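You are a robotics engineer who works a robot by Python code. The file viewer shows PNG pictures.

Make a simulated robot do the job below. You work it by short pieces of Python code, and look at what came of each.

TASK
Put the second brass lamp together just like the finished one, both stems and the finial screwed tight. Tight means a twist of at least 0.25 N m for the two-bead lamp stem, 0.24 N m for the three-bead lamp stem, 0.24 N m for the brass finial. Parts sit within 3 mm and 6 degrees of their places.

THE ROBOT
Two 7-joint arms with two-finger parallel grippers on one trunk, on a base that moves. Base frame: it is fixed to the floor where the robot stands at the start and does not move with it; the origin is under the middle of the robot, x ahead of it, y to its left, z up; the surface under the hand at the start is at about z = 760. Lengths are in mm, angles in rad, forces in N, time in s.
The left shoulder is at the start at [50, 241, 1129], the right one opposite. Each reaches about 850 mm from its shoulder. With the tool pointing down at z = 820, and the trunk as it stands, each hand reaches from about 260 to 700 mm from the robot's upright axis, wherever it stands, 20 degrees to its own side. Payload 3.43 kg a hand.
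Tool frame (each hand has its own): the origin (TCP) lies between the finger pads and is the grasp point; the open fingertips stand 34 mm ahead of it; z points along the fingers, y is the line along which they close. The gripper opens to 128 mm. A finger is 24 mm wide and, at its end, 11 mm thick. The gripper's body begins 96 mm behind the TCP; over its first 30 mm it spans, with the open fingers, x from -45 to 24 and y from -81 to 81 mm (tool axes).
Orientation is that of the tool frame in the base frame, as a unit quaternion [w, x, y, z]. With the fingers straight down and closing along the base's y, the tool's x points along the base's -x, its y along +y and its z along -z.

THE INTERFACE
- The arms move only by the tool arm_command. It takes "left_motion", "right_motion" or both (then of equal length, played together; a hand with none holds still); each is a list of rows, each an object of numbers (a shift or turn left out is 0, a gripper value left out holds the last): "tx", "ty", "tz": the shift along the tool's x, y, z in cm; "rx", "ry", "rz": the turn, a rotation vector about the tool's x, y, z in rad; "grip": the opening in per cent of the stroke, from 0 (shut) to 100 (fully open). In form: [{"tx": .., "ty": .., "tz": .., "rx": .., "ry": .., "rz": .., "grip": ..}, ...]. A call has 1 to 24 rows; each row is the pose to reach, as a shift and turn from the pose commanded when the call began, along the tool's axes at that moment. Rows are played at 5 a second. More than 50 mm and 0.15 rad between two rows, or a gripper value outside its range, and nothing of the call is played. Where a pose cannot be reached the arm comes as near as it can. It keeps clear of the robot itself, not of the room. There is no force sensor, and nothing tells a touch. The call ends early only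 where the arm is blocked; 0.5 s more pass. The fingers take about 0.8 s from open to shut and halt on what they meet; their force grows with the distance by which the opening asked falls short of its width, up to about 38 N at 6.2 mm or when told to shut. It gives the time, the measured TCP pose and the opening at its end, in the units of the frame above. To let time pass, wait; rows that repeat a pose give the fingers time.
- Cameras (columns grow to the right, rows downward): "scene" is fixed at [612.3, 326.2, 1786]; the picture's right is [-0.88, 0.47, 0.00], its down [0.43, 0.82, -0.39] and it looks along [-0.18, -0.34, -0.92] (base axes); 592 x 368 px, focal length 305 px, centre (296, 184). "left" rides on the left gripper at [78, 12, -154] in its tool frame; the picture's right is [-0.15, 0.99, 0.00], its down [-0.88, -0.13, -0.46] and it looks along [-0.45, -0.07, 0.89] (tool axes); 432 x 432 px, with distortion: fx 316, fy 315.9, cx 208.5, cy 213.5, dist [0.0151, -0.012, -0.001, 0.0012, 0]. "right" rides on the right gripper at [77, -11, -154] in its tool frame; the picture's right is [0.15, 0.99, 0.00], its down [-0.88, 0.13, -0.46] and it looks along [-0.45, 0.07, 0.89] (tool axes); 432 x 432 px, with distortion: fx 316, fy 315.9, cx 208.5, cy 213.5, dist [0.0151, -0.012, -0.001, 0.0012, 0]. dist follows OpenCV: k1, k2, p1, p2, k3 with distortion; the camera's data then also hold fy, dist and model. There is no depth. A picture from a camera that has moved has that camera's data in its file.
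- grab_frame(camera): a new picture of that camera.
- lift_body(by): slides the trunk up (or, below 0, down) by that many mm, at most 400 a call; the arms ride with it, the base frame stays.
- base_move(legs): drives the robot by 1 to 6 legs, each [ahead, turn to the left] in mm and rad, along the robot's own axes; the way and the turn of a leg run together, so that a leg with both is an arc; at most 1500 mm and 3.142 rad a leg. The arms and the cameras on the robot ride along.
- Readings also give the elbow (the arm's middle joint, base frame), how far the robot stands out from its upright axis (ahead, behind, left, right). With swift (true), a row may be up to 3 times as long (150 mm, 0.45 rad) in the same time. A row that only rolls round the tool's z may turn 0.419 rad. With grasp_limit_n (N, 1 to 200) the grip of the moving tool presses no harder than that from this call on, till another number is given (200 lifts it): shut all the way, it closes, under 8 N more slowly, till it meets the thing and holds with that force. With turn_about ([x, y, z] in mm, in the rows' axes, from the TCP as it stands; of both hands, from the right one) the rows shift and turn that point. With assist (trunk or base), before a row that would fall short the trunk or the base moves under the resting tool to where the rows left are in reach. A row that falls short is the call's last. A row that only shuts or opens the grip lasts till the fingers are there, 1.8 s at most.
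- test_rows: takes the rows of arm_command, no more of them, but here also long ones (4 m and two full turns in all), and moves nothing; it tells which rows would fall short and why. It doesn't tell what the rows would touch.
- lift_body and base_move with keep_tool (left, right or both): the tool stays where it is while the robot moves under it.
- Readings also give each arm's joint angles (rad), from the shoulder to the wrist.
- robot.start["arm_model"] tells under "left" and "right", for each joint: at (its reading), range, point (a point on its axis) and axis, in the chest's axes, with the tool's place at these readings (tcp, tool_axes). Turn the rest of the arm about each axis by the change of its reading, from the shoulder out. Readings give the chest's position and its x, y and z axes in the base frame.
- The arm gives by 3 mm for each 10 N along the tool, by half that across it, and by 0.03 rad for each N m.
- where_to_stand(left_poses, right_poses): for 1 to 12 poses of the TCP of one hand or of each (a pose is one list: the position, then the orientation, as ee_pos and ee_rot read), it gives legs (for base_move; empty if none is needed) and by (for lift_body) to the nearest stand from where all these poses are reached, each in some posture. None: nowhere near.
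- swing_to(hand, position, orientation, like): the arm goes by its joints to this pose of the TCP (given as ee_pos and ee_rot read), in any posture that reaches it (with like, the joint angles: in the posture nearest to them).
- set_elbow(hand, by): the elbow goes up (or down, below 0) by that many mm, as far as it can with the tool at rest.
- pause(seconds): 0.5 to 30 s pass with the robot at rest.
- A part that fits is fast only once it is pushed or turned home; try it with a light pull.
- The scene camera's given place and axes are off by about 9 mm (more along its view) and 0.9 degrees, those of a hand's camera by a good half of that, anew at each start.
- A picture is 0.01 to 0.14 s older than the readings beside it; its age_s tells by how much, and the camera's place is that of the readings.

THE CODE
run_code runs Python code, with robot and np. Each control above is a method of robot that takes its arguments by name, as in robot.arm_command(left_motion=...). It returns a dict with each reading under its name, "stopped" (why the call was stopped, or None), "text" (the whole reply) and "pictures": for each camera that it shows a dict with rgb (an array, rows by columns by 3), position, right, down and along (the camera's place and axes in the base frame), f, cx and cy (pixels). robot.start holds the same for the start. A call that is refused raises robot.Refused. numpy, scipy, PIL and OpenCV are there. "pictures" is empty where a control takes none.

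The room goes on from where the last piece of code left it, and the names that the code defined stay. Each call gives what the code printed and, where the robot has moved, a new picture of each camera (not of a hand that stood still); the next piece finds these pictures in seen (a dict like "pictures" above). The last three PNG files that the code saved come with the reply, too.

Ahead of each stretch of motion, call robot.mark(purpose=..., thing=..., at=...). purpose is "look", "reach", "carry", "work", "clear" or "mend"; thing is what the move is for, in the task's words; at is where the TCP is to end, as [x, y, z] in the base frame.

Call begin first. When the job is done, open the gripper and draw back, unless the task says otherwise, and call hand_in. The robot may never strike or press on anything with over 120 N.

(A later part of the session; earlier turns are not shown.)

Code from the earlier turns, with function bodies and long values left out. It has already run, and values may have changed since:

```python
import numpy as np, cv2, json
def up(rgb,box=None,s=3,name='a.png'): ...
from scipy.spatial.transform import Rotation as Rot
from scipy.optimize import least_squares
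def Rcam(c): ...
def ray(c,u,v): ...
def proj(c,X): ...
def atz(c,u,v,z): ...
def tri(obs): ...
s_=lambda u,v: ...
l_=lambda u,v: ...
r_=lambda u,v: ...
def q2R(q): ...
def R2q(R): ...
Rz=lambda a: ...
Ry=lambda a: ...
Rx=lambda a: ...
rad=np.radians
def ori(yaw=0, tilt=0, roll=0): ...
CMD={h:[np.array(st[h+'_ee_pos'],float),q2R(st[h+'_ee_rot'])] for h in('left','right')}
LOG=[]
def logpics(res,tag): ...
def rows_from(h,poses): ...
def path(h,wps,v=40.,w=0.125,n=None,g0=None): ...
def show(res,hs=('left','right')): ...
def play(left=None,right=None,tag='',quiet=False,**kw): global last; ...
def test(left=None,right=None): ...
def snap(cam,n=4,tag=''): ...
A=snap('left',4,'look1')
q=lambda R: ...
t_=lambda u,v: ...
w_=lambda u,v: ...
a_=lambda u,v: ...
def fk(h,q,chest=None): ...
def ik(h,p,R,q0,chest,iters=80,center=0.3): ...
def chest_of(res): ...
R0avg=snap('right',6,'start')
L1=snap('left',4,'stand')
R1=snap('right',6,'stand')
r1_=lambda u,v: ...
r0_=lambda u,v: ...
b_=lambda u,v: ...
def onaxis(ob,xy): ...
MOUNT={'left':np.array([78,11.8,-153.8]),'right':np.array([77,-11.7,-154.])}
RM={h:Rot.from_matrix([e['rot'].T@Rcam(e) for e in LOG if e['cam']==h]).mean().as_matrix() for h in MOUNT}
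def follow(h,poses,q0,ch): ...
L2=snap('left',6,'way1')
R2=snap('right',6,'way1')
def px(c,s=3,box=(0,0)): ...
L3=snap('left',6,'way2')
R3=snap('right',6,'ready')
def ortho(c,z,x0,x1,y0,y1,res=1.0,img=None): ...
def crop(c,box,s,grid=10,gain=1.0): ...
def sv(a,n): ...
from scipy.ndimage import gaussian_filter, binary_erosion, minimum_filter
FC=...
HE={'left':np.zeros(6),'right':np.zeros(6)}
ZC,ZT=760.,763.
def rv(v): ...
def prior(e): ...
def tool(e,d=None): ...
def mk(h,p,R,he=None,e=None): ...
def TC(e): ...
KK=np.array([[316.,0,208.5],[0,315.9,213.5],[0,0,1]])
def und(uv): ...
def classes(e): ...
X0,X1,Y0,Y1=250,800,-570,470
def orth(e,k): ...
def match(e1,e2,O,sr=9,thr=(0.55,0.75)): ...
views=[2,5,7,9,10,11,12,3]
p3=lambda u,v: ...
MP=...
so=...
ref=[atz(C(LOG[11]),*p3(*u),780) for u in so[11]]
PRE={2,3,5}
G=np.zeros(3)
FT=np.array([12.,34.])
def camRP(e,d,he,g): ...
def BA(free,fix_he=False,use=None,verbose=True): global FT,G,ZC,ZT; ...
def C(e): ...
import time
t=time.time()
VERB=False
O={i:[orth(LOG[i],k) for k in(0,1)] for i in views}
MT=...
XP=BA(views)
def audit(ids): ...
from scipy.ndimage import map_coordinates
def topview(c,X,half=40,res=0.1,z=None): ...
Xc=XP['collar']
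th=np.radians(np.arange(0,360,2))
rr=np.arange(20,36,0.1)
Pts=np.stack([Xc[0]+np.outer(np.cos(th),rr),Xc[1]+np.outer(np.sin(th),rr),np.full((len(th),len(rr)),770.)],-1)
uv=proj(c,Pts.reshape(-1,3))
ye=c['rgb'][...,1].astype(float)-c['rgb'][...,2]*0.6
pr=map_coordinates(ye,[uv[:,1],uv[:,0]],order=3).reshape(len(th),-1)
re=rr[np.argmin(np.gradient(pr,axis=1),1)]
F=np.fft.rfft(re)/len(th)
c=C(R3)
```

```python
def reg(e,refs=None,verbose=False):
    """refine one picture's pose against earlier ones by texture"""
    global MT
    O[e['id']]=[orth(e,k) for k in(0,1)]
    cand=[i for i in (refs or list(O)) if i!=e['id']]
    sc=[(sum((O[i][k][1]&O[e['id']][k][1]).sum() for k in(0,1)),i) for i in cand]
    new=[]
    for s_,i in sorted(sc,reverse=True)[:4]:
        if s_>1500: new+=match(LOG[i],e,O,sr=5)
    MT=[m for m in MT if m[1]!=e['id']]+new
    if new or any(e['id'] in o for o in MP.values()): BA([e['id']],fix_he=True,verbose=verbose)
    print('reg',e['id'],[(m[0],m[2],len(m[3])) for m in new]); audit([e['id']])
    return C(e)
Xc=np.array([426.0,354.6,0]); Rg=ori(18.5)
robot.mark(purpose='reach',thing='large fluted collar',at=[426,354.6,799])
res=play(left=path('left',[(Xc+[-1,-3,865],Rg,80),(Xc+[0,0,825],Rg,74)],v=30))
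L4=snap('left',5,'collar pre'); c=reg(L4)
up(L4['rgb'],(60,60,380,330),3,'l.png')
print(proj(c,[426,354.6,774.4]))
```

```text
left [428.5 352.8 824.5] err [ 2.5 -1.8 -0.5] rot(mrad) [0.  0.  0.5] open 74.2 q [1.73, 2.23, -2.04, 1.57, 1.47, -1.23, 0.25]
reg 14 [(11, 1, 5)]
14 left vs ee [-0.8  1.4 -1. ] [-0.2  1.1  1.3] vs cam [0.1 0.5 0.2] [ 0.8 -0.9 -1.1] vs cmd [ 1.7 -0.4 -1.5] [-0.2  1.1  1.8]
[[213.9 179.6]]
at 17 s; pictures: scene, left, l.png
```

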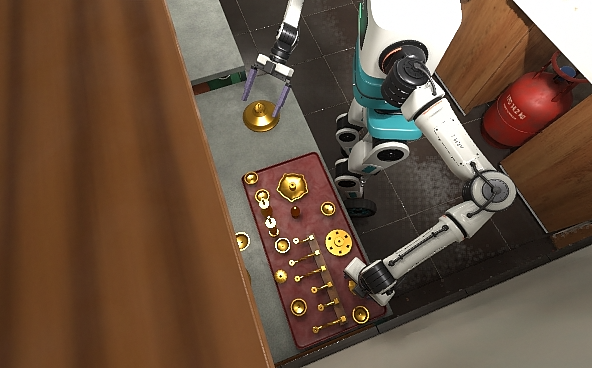

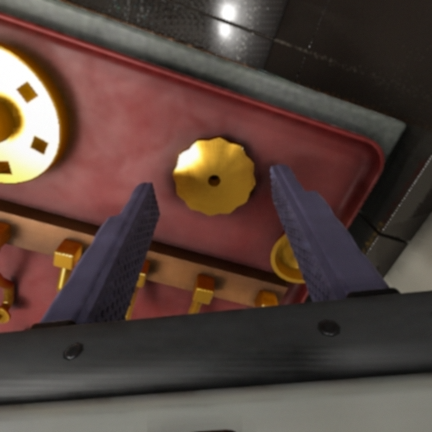

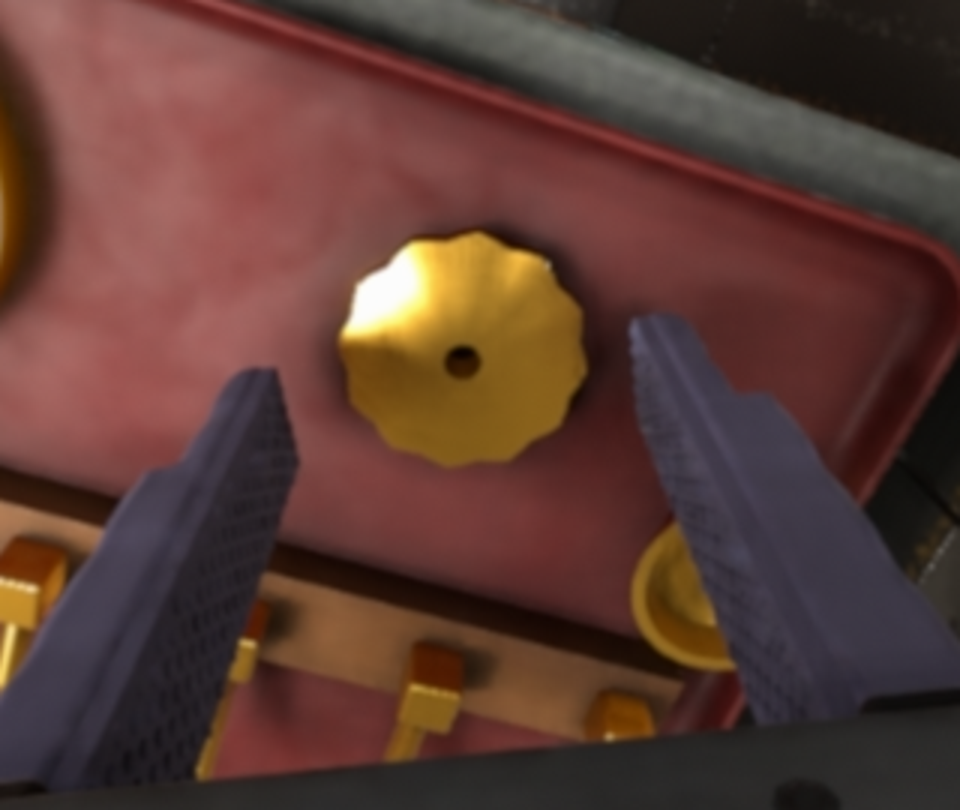

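```python
def hold(h,g,n=1): return [(CMD[h][0].copy(),CMD[h][1].copy(),g)]*n
def grip_after(seq,g): return seq+[(seq[-1][0],seq[-1][1],g)]
seq=path('left',[([424.6,355.0,799.8],Rg,None)],v=12)
res=play(left=grip_after(seq,0))
L5=snap('left',5,'collar held'); c=reg(L5)
up(L5['rgb'],(120,110,330,290),4,'l.png')
```

```text
left [425.3 353.6 798.2] err [ 0.7 -1.4 -1.6] rot(mrad) [ 0.3 -2.   0.5] open 55.4 q [1.77, 2.22, -2.13, 1.52, 1.46, -1.16, 0.24]
reg 15 [(14, 1, 5)]
15 left vs ee [1.3 1.1 0.3] [0.2 0.6 0.5] vs cam [0.6 0.5 0.2] [-0.2 -0.9  0.1] vs cmd [ 2.  -0.3 -1.3] [ 0.6 -1.3  1. ]
at 19 s; pictures: scene, left, l.png
```

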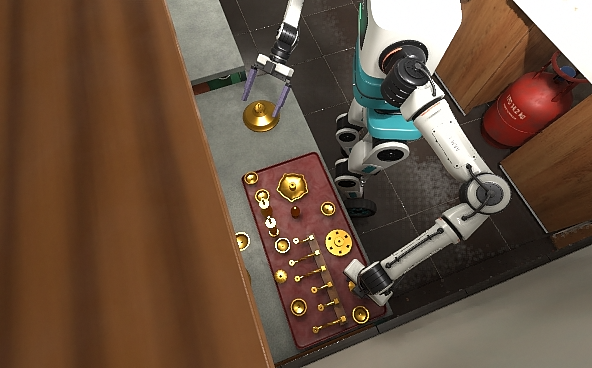

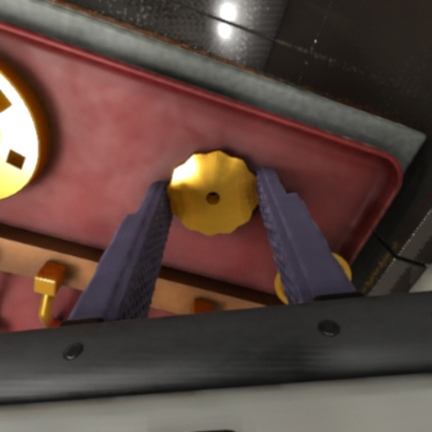

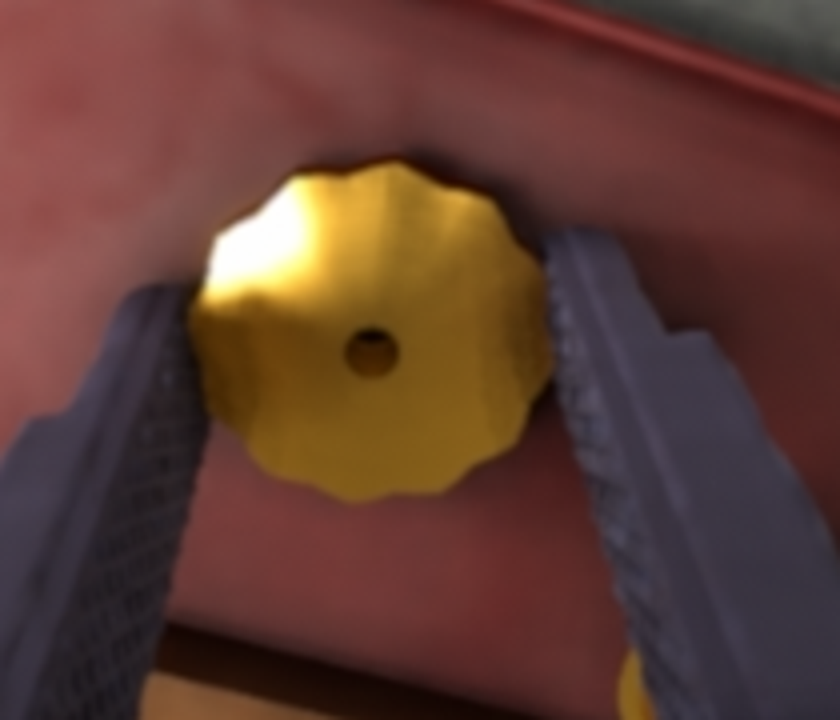

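```python
B=np.array([420.5,-378.8,0]); RL=ori(-60)
u30=np.array([np.cos(rad(30)),np.sin(rad(30)),0])
lp=path('left',[(CMD['left'][0]+[2,-4,45],ori(17),None),([455,230,935],ori(5),None),([480,0,960],ori(-20),None),([440,-290,940],ori(-52),None),(B+[0,5,915],RL,None),(B+[0,0,893],RL,None)],v=46)
rp=path('right',[(B-78*u30+[0,0,855],ori(30,50),None)],v=15)
print(len(lp),len(rp)); test(left=lp)
robot.mark(purpose='carry',thing='large fluted collar',at=(B+[0,0,849]).tolist())
res=play(left=lp,right=rp)
L6=snap('left',5,'collar hover'); cl=reg(L6); R4=snap('right',5,'collar hover'); cr=reg(R4)
up(L6['rgb'],(100,70,340,290),4,'l.png'); up(R4['rgb'],(90,100,340,330),4,'r.png')
```

```text
21 7
every row is in reach
left [ 422.  -379.6  891.8] err [ 1.5 -0.8 -1.2] rot(mrad) [-1.  -1.7  4.4] open 55.4 q [1.5, 0.32, -1.71, 1.52, 1.51, -1.4, 0.72]
right [ 354.7 -419.5  857. ] err [ 1.7 -1.7  2. ] rot(mrad) [ 3.   1.7 -4.2] open 128.1 q [1.17, 0.78, -1.78, 1.99, -2.51, 0.44, -2.56]
reg 16 [(7, 0, 30), (10, 0, 30), (5, 0, 19), (9, 0, 15)]
16 left vs ee [0.5 0.1 0.8] [ 1.3 -1.2 -1.4] vs cam [2.6 1.  1.2] [-0.5 -2.3 -0.8] vs cmd [ 2.  -0.7 -0.4] [ 0.3 -2.9  3. ]
reg 17 [(7, 0, 30), (5, 0, 30), (10, 0, 28), (16, 0, 9)]
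17 right vs ee [-1.2 -0.1 -2. ] [-1.4  1.2 -0.5] vs cam [-0.7 -1.5  0.5] [ 1.6 -0.9  0.5] vs cmd [ 0.6 -1.8  0. ] [ 1.6  2.9 -4.7]
at 24 s; pictures: scene, right, left, l.png, r.png
```

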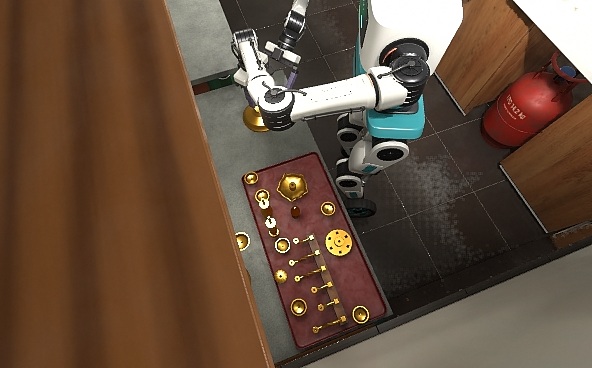

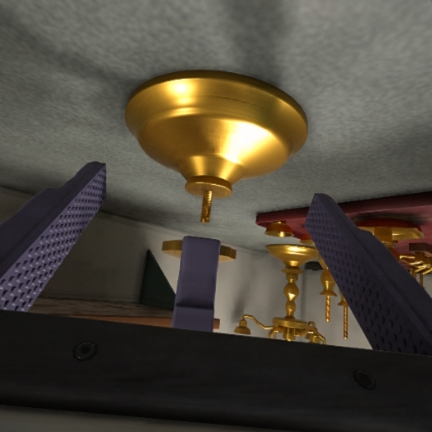

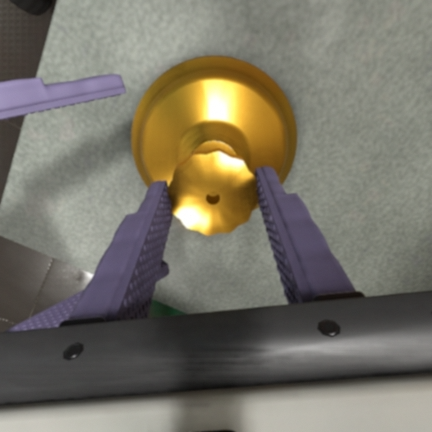

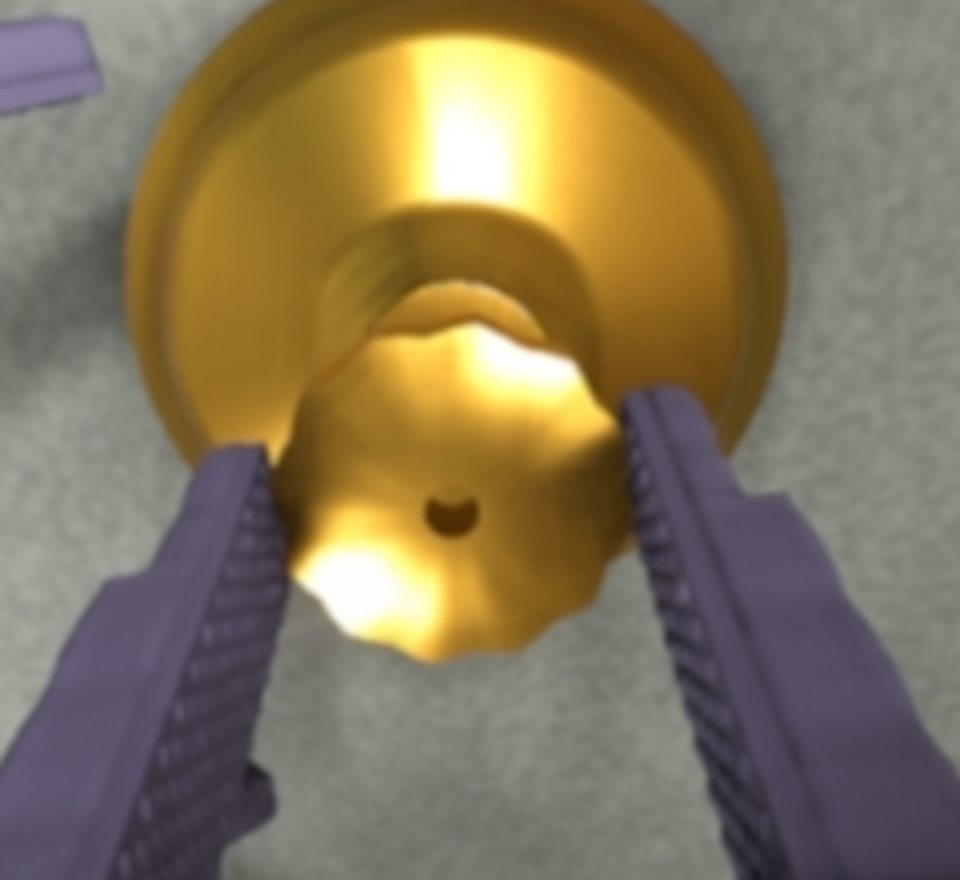

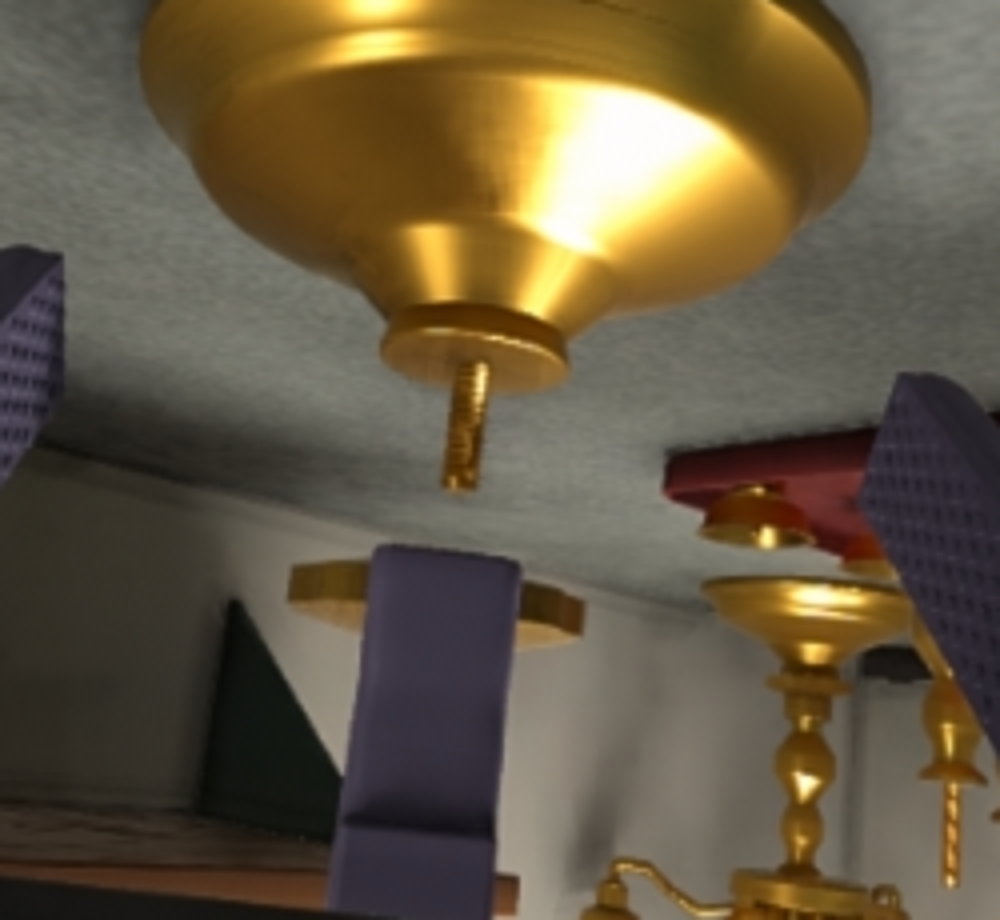

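```python
def side(c,xy,z0,z1,half=40,res=0.1,marks=True):
    """picture laid on the upright plane through xy that faces the camera; lateral + is to the viewer's right"""
    xy=np.array(xy[:2],float); d=xy-c['position'][:2]; d/=np.linalg.norm(d); rt=np.array([d[1],-d[0]])
    ls=np.arange(-half,half+1e-6,res); zs=np.arange(z1,z0-1e-6,-res); Z,Lx=np.meshgrid(zs,ls,indexing='ij')
    Pts=np.stack([xy[0]+Lx.ravel()*rt[0],xy[1]+Lx.ravel()*rt[1],Z.ravel()],1); uv=proj(c,Pts).reshape(*Z.shape,2).astype(np.float32)
    im=cv2.remap(c['rgb'],uv[...,0],uv[...,1],cv2.INTER_CUBIC)
    if not marks: return im,ls,zs,rt
    im=im.copy(); im[::6,len(ls)//2]=(0,255,255)
    for z in range(int(np.ceil(z0/10))*10,int(z1)+1,10):
        y=min(int(round((z1-z)/res)),len(zs)-1); im[y,:12]=(0,255,255); im[y,-12:]=(0,255,255); cv2.putText(im,str(z),(14,y+4),0,0.4,(0,255,255),1)
    for l in range(-(int(half)//10)*10,int(half)+1,10):
        x=min(int(round((l+half)/res)),len(ls)-1); im[:10,x]=(0,255,255); im[-10:,x]=(0,255,255); cv2.putText(im,str(l),(x-8,22),0,0.4,(0,255,255),1)
    return im
def yel(rgb):
    a=rgb.astype(np.float32); return (a[...,0]*0.6+a[...,1]*0.4-a[...,2])/(a.sum(-1)/3+25)
def edges(c,xy,za,zb,r,l0=0,w=3.,pr=True):
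    im,ls,zs,rt=side(c,xy,za,zb,abs(l0)+r+w+2,0.1,False); y=gaussian_filter(yel(im).mean(0),2); g=np.gradient(y)
    a=np.abs(ls-l0+r)<w; b=np.abs(ls-l0-r)<w
    la=ls[a][np.argmax(g[a])]; lb=ls[b][np.argmin(g[b])]
    if pr: print('  z %g-%g: centre %.2f  dia %.1f'%(za,zb,(la+lb)/2,lb-la))
    return (la+lb)/2,rt
def fitcirc(c,X,r,w=2.5,ang=(0,360),sign=-1,chan=yel,fixr=False,iters=3,pr=True,n=90):
    """horizontal circle at X[2]; sign -1: channel falls outward, +1 rises, 0 either"""
    X=np.array(X,float); ch=chan(c['rgb']); angs=ang if isinstance(ang,list) else [ang]
    th=np.radians(np.concatenate([np.linspace(a,b,max(6,int(n*(b-a)/360)),endpoint=False) for a,b in angs])); U=np.c_[np.cos(th),np.sin(th)]
    for it in range(iters):
        rr=np.arange(r-w,r+w,0.05); Pts=np.concatenate([X[:2]+U[:,None,:]*rr[None,:,None],np.full((len(th),len(rr),1),X[2])],-1)
        uv=proj(c,Pts.reshape(-1,3)); pf=map_coordinates(ch,[uv[:,1],uv[:,0]],order=3,mode='nearest').reshape(len(th),-1)
        g=np.gradient(gaussian_filter(pf,(0,4),mode='nearest'),axis=1); g=np.abs(g) if sign==0 else g*sign
        k=g.argmax(1); ok=(k>2)&(k<len(rr)-3); E=X[:2]+U*rr[k][:,None]; E=E[ok]
        fn=(lambda x:np.linalg.norm(E-x[:2],axis=1)-r) if fixr else (lambda x:np.linalg.norm(E-x[:2],axis=1)-x[2])
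        s=least_squares(fn,[X[0],X[1]] if fixr else [X[0],X[1],r],loss='cauchy',f_scale=0.2)
        X[:2]=s.x[:2]; r=r if fixr else s.x[2]; w=max(1.2,w*0.7)
    if pr: print('  circle (%.2f, %.2f, %.1f) r %.2f  n %d/%d mad %.2f'%(X[0],X[1],X[2],r,ok.sum(),len(th),np.median(np.abs(s.fun))))
    return X,r
lum=lambda rgb:rgb.astype(np.float32).mean(-1)
print('right cam')
s1,rt=edges(cr,B,822,836,3.5); edges(cr,B,811,813,18); s2,_=edges(cr,B,858,862,29)
print('R3'); edges(C(R3),B,822,834,3.5)
print('left cam base outline'); fitcirc(cl,B+[0,0,766],73,5,ang=(20,220))
print('old base'); fitcirc(C(R0avg),[463.3,-333.7,766],73,5,ang=(100,340))
print('neck'); fitcirc(cl,B+[0,0,813],18,3,ang=(75,160),sign=-1,chan=lum)
pT,RT=tool(L6); zc=pT[2]-(tool(L5)[0][2]-774.4)
print('hole',atz(cl,*px(cl,4,(100,70))(452,511)[1:],zc)); fitcirc(cl,[pT[0],pT[1],zc],4.2,2,ang=(200,400),sign=1,chan=lum)
print(rt,pT)
sv(side(cr,B,755,885,80,0.15),'a.png')
```

```text
right cam
  z 822-836: centre 0.05  dia 6.1
  z 811-813: centre -0.15  dia 38.1
  z 858-862: centre 1.80  dia 56.0
R3
  z 822-834: centre 1.10  dia 4.4
left cam base outline
  circle (421.91, -377.02, 766.0) r 73.64  n 50/50 mad 0.10
old base
  circle (462.57, -332.78, 766.0) r 74.48  n 60/60 mad 0.15
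neck
  circle (421.55, -375.36, 813.0) r 17.11  n 21/21 mad 0.06
hole [ 422.7 -379.8  868.5]
  circle (422.71, -380.13, 868.5) r 4.18  n 50/50 mad 0.00
[ 0.5 -0.8] [ 422.5 -379.5  892.6]
at 24 s; pictures: a.png
```

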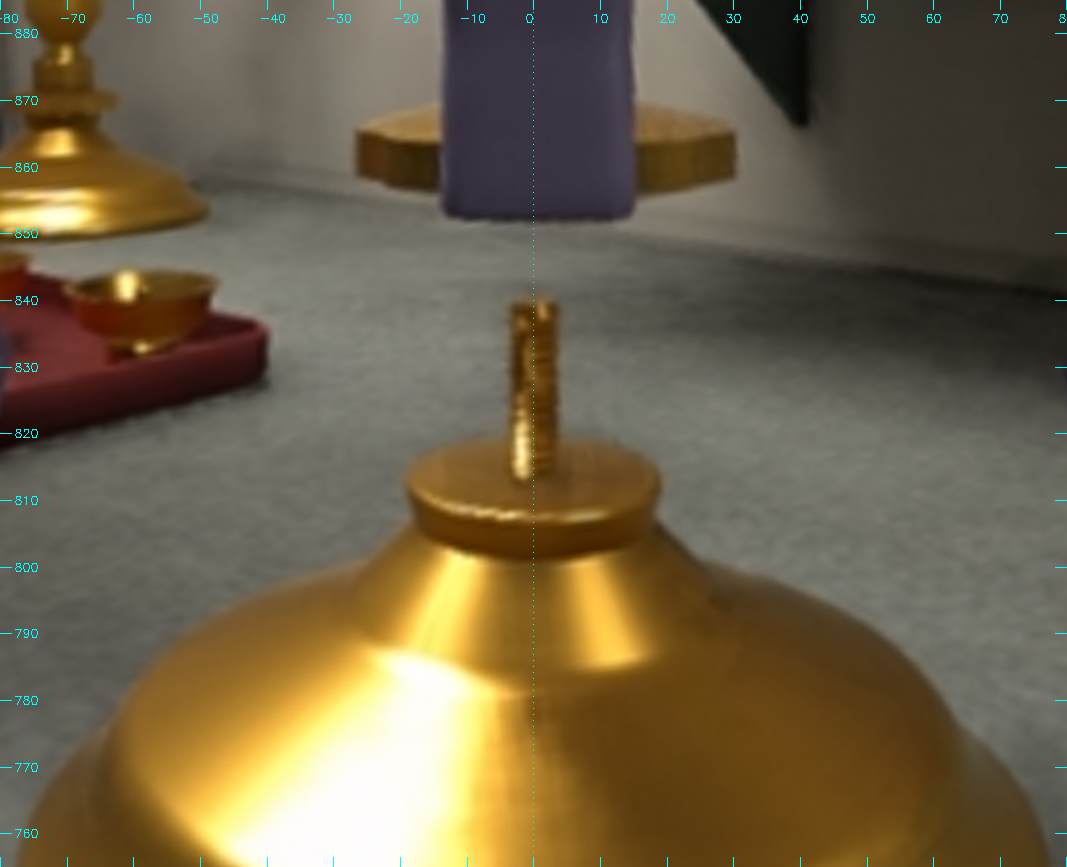

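```python
B=np.array([422.4,-377.7,0])
p0=CMD['left'][0]+[-0.15,2.05,0]
res=play(left=path('left',[(p0+[0,0,-9],RL,None),(p0+[0,0,-22],RL,None)],v=6))
L7=snap('left',4,'collar on'); cl=reg(L7); R5=snap('right',4,'collar on'); R5['d']=R4['d']; R5['pr']=R4['pr']; cr=C(R5)
print(R5['pos'],R4['pos'],R5['position'],R4['position'])
edges(cr,B,820,828,3.5); edges(cr,B,836,840,29)
sv(side(cr,B,800,870,45,0.1),'a.png'); sv(crop(L7,(160,140,270,250),7),'b.png')
```

```text
left [ 421.  -377.7  869.2] err [ 0.6 -0.9 -1.8] rot(mrad) [-1.  -1.7  4.4] open 55.4 q [1.46, 0.32, -1.73, 1.5, 1.47, -1.37, 0.72]
reg 18 [(16, 0, 30), (7, 0, 30), (10, 0, 29), (5, 0, 17)]
18 left vs ee [1.3 0.7 0.6] [-1.6 -1.8  0.2] vs cam [ 0.6  0.6 -0.7] [-4.2 -0.7  1.6] vs cmd [ 1.9 -0.3 -1.2] [-2.6 -3.5  4.6]
[ 354.8 -419.7  857. ] [ 354.7 -419.5  857. ] [ 214.8 -511.3  895.1] [ 214.7 -511.2  895.1]
  z 820-828: centre -0.20  dia 6.2
  z 836-840: centre -0.15  dia 56.5
at 25 s; pictures: scene, left, a.png, b.png
```

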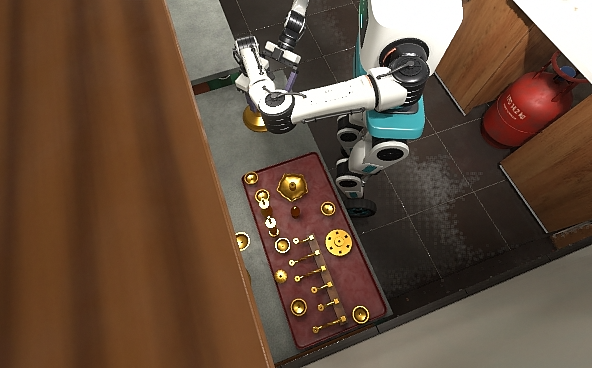

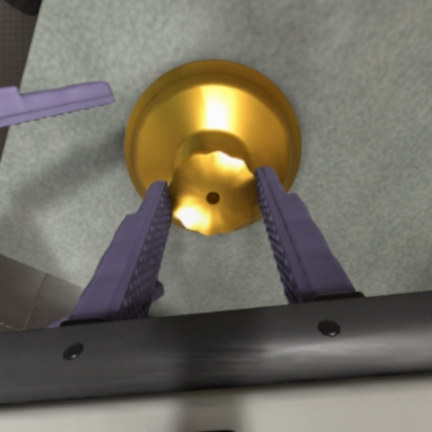

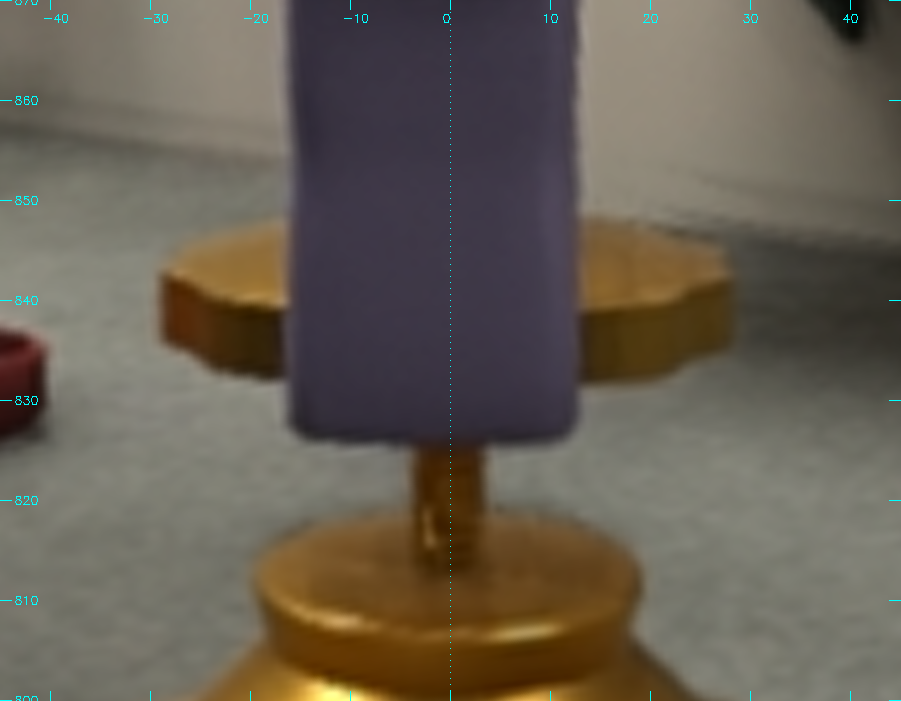

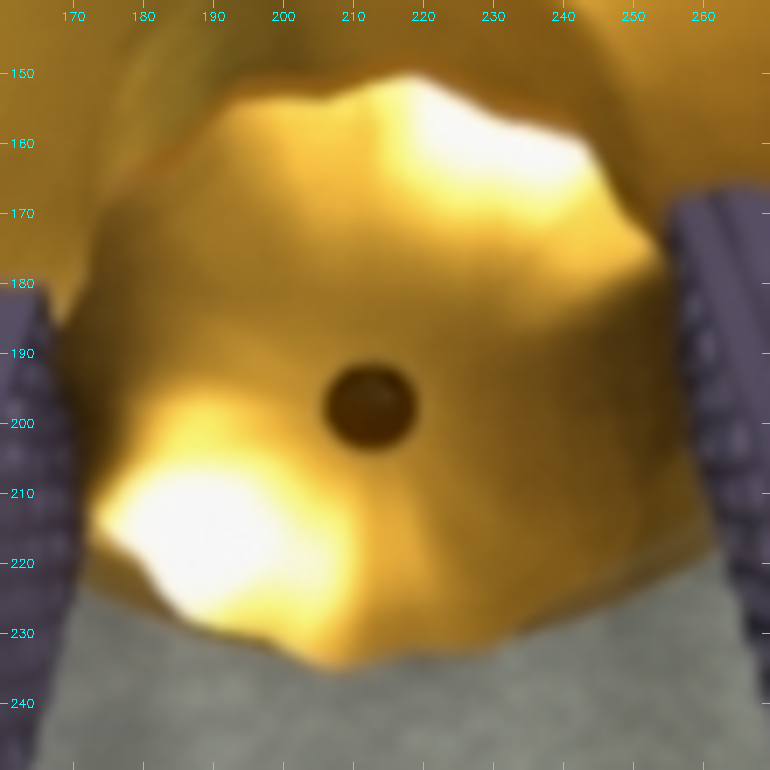

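```python
res=play(left=grip_after(path('left',[(CMD['left'][0]+[0,0,-22.6],RL,None)],v=9),72))
R6=snap('right',4,'collar down'); R6['d']=R4['d']; R6['pr']=R4['pr']
sv(side(C(R6),B,800,870,45,0.1),'a.png')
FL=tri([(C(R4),)+px(R4,4,(90,100))(805,768)[1:],(C(A),)+b_(502,995)[1:]]); print(FL)
sv(np.hstack([side(C(A),FL[0],760,1000,60,0.22),side(C(A),FL[0],980,1220,60,0.22)]),'b.png')
S2B=XP['stud2']
sv(np.hstack([side(C(R4),S2B,755,960,40,0.2),side(C(LOG[2]),S2B,755,960,40,0.2),side(C(L2),S2B,755,960,40,0.2)]),'c.png')
```

```text
left [ 420.3 -377.3  847.5] err [-0.1 -0.6 -0.9] rot(mrad) [ 0.   0.  -1.8] open 72.3 q [1.42, 0.31, -1.75, 1.48, 1.44, -1.34, 0.7]
(array([789.6, 157.7, 874. ]), [[0.1, -0.1], [-0.0, 0.2]])
at 27 s; pictures: scene, left, a.png, b.png, c.png
```

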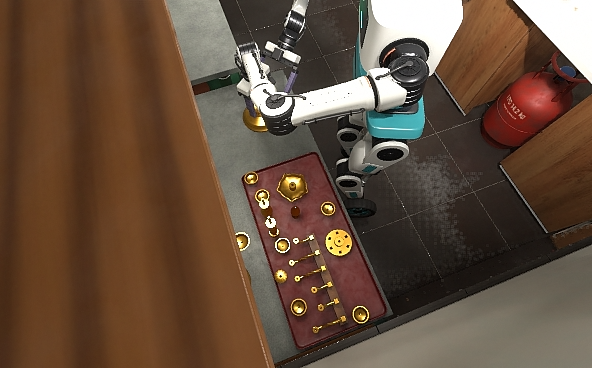

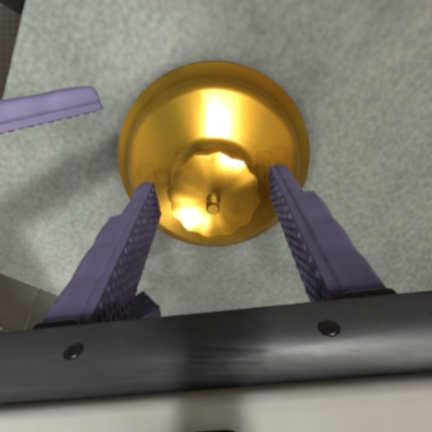

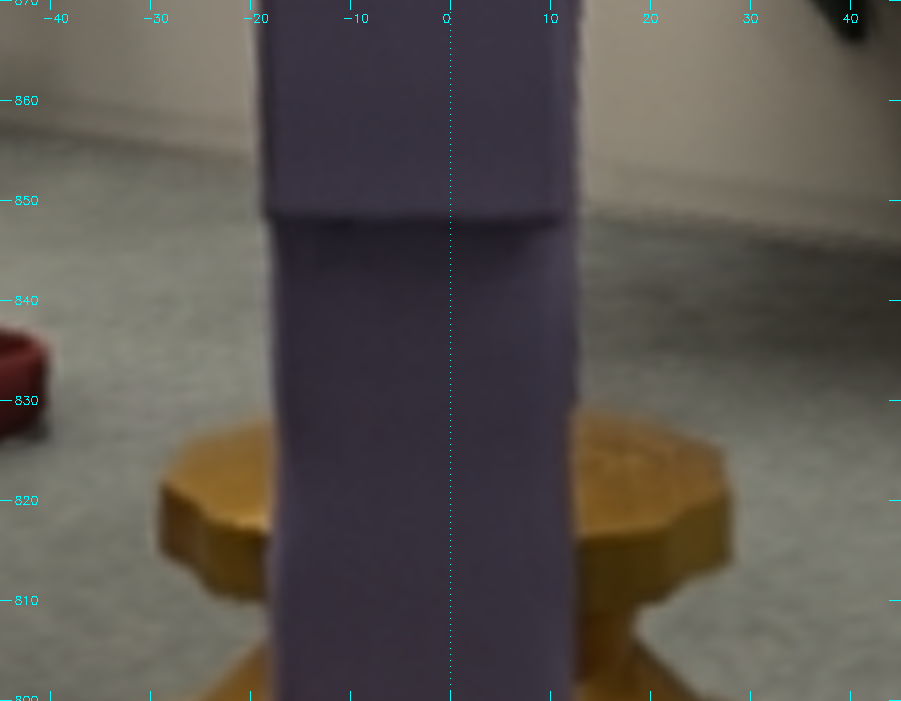

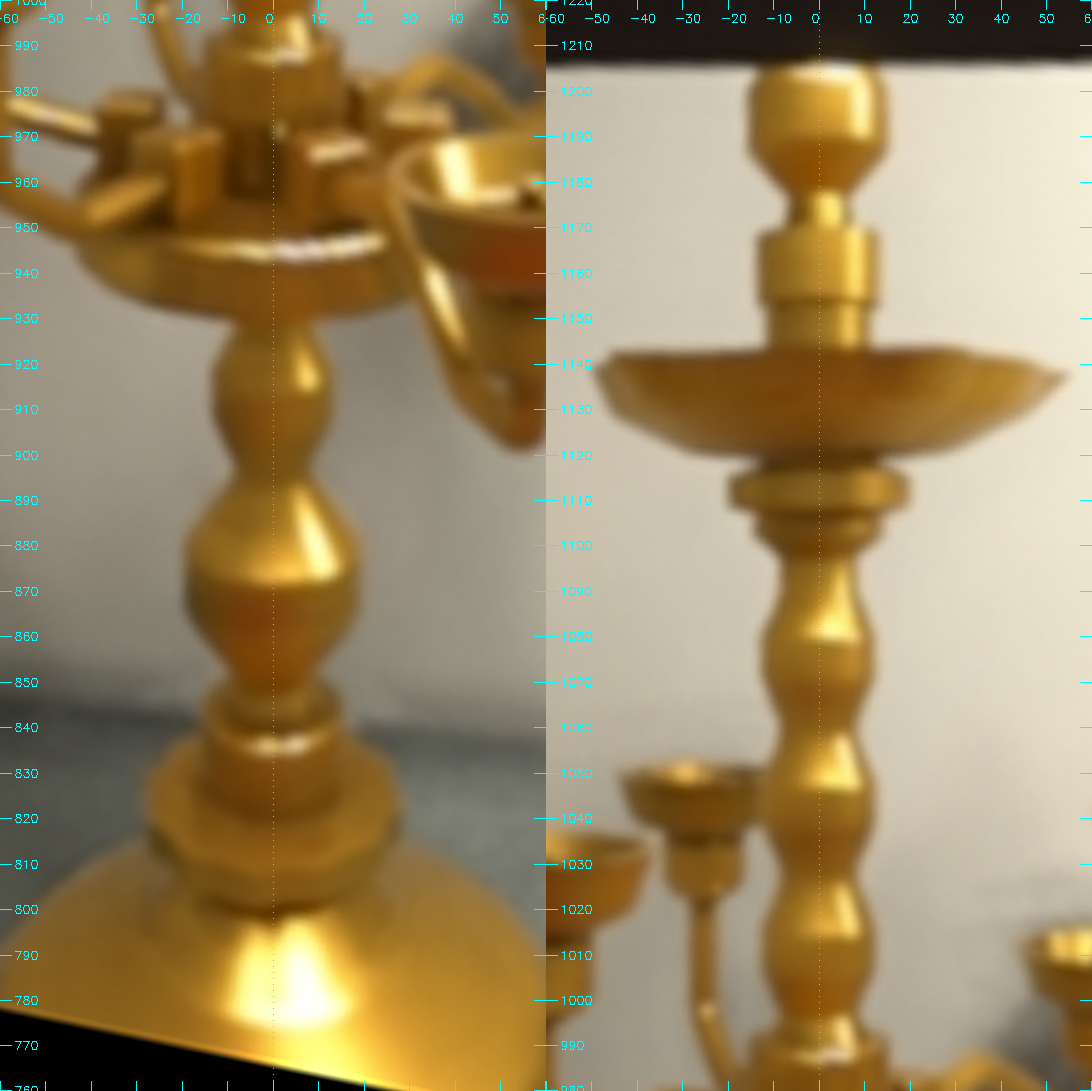

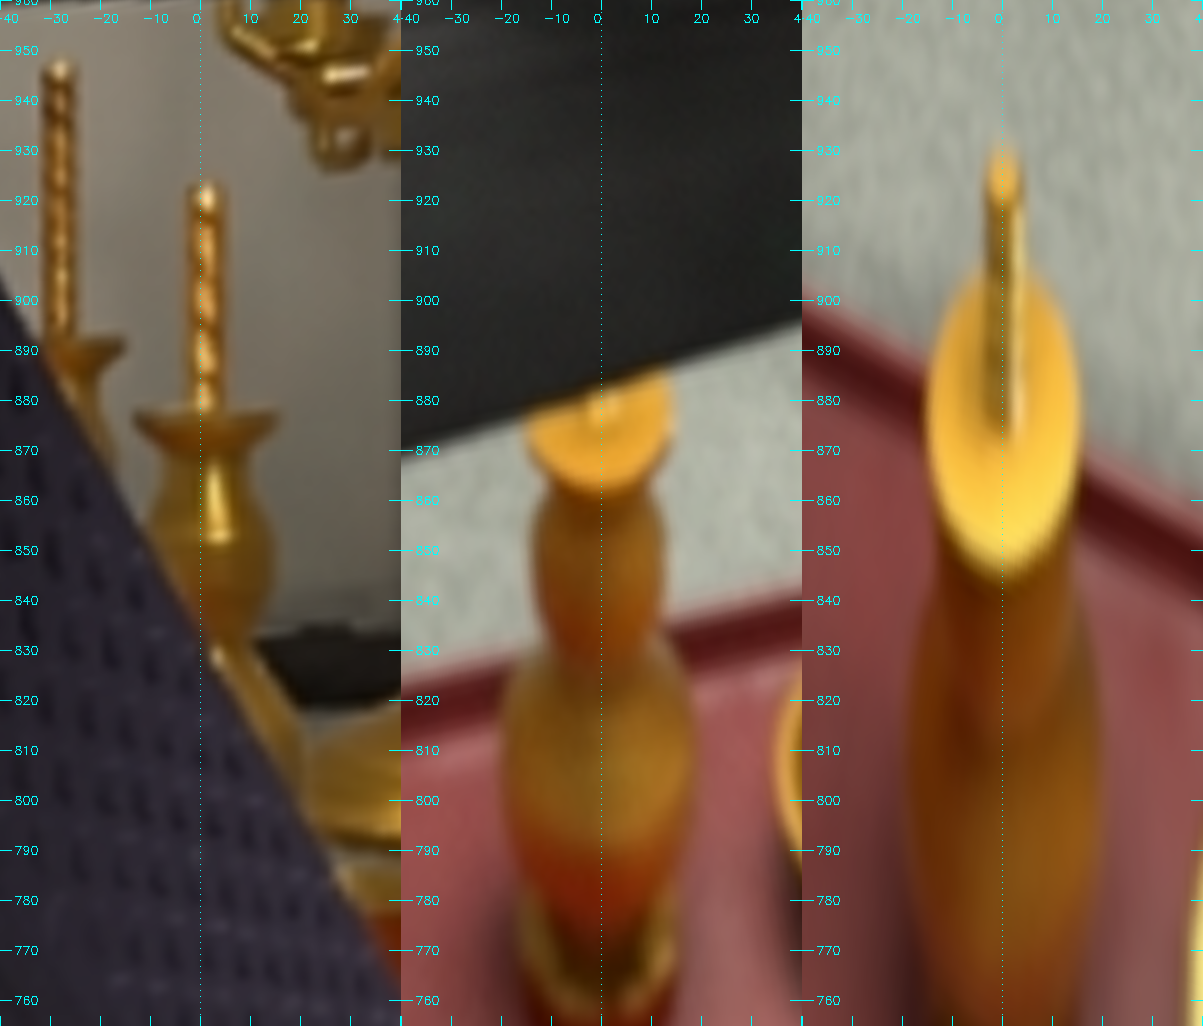

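```python
c=C(L1)
for u in (150,250,320):
    o,d=ray(c,u,330-u*0.088-12); n=np.array([.989,-.147,0]); print('free wall up to',o+d*(905-o@n)/(d@n))
S2B=np.array([575.3,6.7,0])
lp=path('left',[(CMD['left'][0]+[0,2,45],RL,72),([470,-250,960],RL,70),([560,-50,985],RL,66),(S2B+[0,0,965],RL,64),(S2B+[0,0,885],RL,64)],v=44)
test(left=lp)
robot.mark(purpose='reach',thing='two-bead lamp stem',at=(S2B+[0,0,838]).tolist())
res=play(left=lp)
L8=snap('left',5,'stem2 pre'); cl=reg(L8)
R7=snap('right',5,'collar free'); R7['d']=R4['d']; R7['pr']=R4['pr']
up(L8['rgb'],(0,0,432,330),3,'l.png'); sv(side(C(R7),B,800,860,45,0.1),'a.png')
```

```text
free wall up to [ 805.9 -734.4 1299.9]
free wall up to [ 838.4 -516.  1283.7]
free wall up to [ 855.5 -400.6 1275. ]
every row is in reach
left [577.3   6.5 885.2] err [ 2.  -0.2  0.2] rot(mrad) [-1.7  1.  -2.8] open 64.0 q [1.46, 1.4, -1.71, 1.74, 1.51, -1.33, -0.14]
reg 21 [(9, 0, 30), (2, 0, 4), (5, 0, 12), (10, 0, 6)]
21 left vs ee [-0.5  0.9 -1. ] [ 0.1 -1.6  3.2] vs cam [1.6 0.9 0.8] [0.6 0.5 1. ] vs cmd [ 1.5  0.7 -0.8] [-1.7 -0.6  0.4]
at 30 s; pictures: scene, left, l.png, a.png
```

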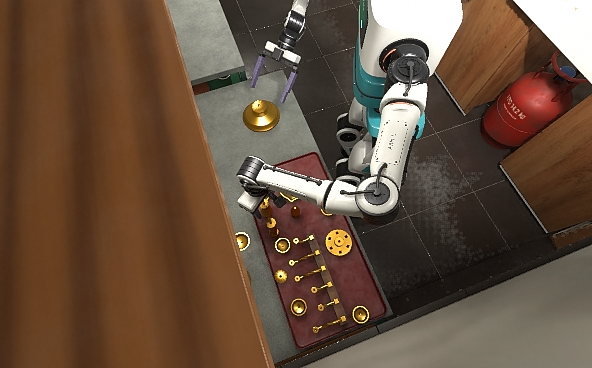

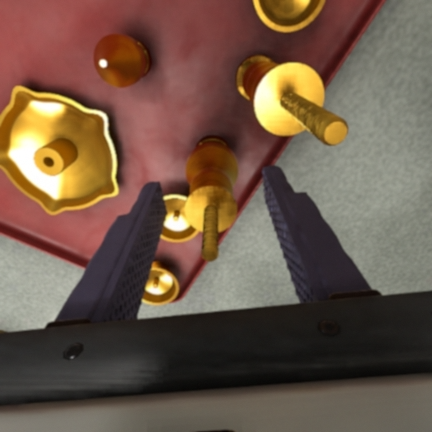

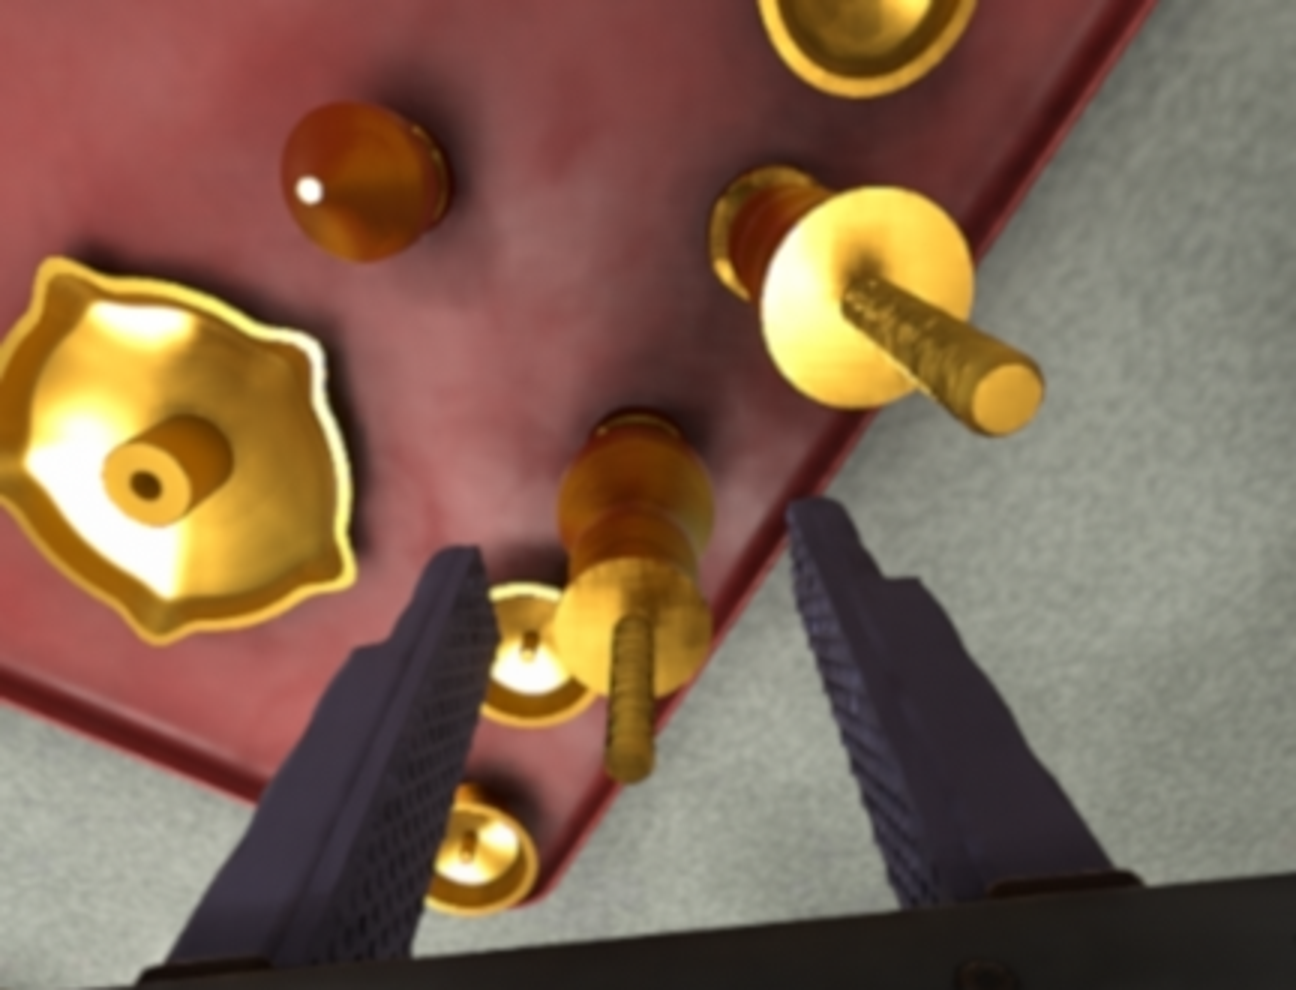

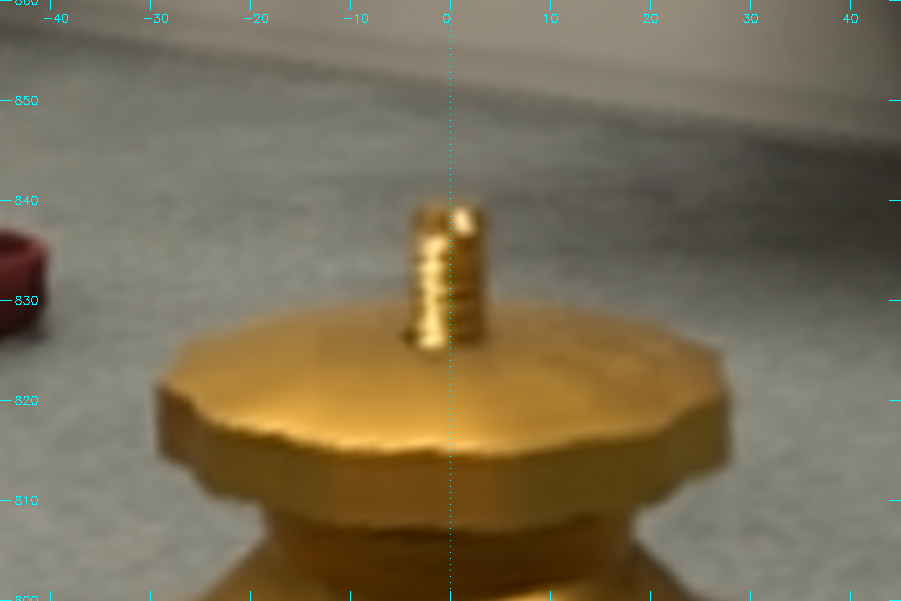

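```python
i8=L8['id']
MP['stud2'][i8]=p3(630,762); MP['fintip'][i8]=p3(309,190); MP['dishhole'][i8]=p3(146,485)
MP['stud3']={i8:p3(1006,399),3:(431-p3(917,1110)[0],431-p3(917,1110)[1])}
MP['collar'][L4['id']]=(213.7,180.3)
allv=lambda:[i for i in O]
XP=BA(allv()); 
for n in('stud2','stud3','fintip','dishhole'): print(n,XP[n])
cl=C(L8); audit([i8])
for e in (L8,L2):
    print('flange2'); fitcirc(C(e),[575.3,6.7,877],15,3,ang=[(-100,60),(170,260)] if e is L8 else (-80,80),sign=-1,chan=lum)
print('flange3'); fitcirc(cl,[XP['stud3'][0],XP['stud3'][1],893],15,3,ang=[(20,290)],sign=-1,chan=lum)
edges(cl,S2B,806,818,19.3); edges(C(LOG[2]),S2B,806,818,19.3)
sv(np.hstack([side(cl,S2B,740,940,30,0.2),side(cl,XP['stud3'],740,940,30,0.2),side(C(LOG[2]),XP['stud3'],740,940,30,0.2)]),'a.png')
```

```text
rms match 0.91 pts 0.51 fing 1.01 prior 0.75
HE {'left': array([ 1.8,  0.3, -1.1, 15.7, -1. , -1.4]), 'right': array([ 2.3, -1. ,  5.6, -1.2,  1.3, -2.1])} Z 759.78 764.18 G [-0.7 -1.1  0.9] FT [11.9 33.2]
sd [0.2 0.2 0.4 0.7 0.8 0.8 0.2 0.2 0.4 0.8 0.7 0.8 0.4 0.5 0.6 0.7 1.  0.1 0.3]
stud2 [575.5   6.5 923.2]
stud3 [584.9  75.5 952.3]
fintip [490.7  52.6 841.8]
dishhole [453.2 -40.6 797.1]
21 left vs ee [-0.9  0.2 -0.8] [ 0.5 -0.7  2.7] vs cam [1.2 0.2 1. ] [1.  1.4 0.4] vs cmd [ 1.1  0.  -0.6] [-1.3  0.3 -0.1]
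flange2
  circle (575.69, 5.24, 877.0) r 15.13  n 57/62 mad 0.24
flange2
  circle (576.38, 6.38, 877.0) r 15.37  n 29/40 mad 0.13
flange3
  circle (584.45, 75.48, 893.0) r 15.18  n 67/67 mad 0.03
  z 806-818: centre 0.20  dia 38.8
  z 806-818: centre 0.40  dia 37.2
at 30 s; pictures: a.png
```

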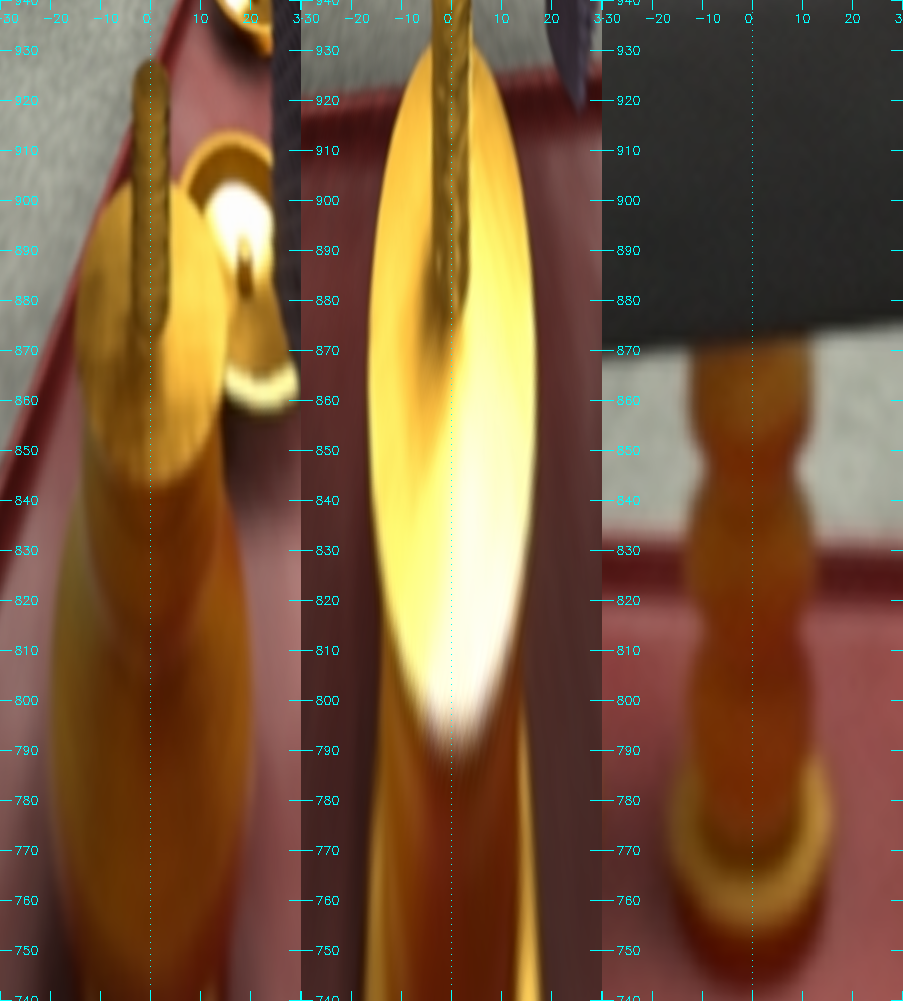

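```python
def off(e): return tool(e)[0]-e['cmd'][0]
tgt=np.array([575.4,6.2,837.5])-off(L8)
res=play(left=grip_after(path('left',[(tgt,RL,56)],v=16),0))
L9=snap('left',5,'stem2 held'); cl=reg(L9)
up(L9['rgb'],(0,0,432,330),3,'l.png')
```

```text
left [576.1   4.3 836.4] err [ 1.8 -1.9 -1.7] rot(mrad) [-0.7  2.7 -2.8] open 38.9 q [1.39, 1.35, -1.78, 1.68, 1.48, -1.19, -0.13]
reg 23 [(21, 0, 8), (21, 1, 8), (9, 0, 11)]
23 left vs ee [0.1 0.  1.3] [ 0.5 -1.4  4.1] vs cam [0.4 0.5 2.2] [-0.1  0.1  1.2] vs cmd [ 1.9 -1.8 -0.5] [-0.2  1.4  1.3]
at 32 s; pictures: scene, left, l.png
```

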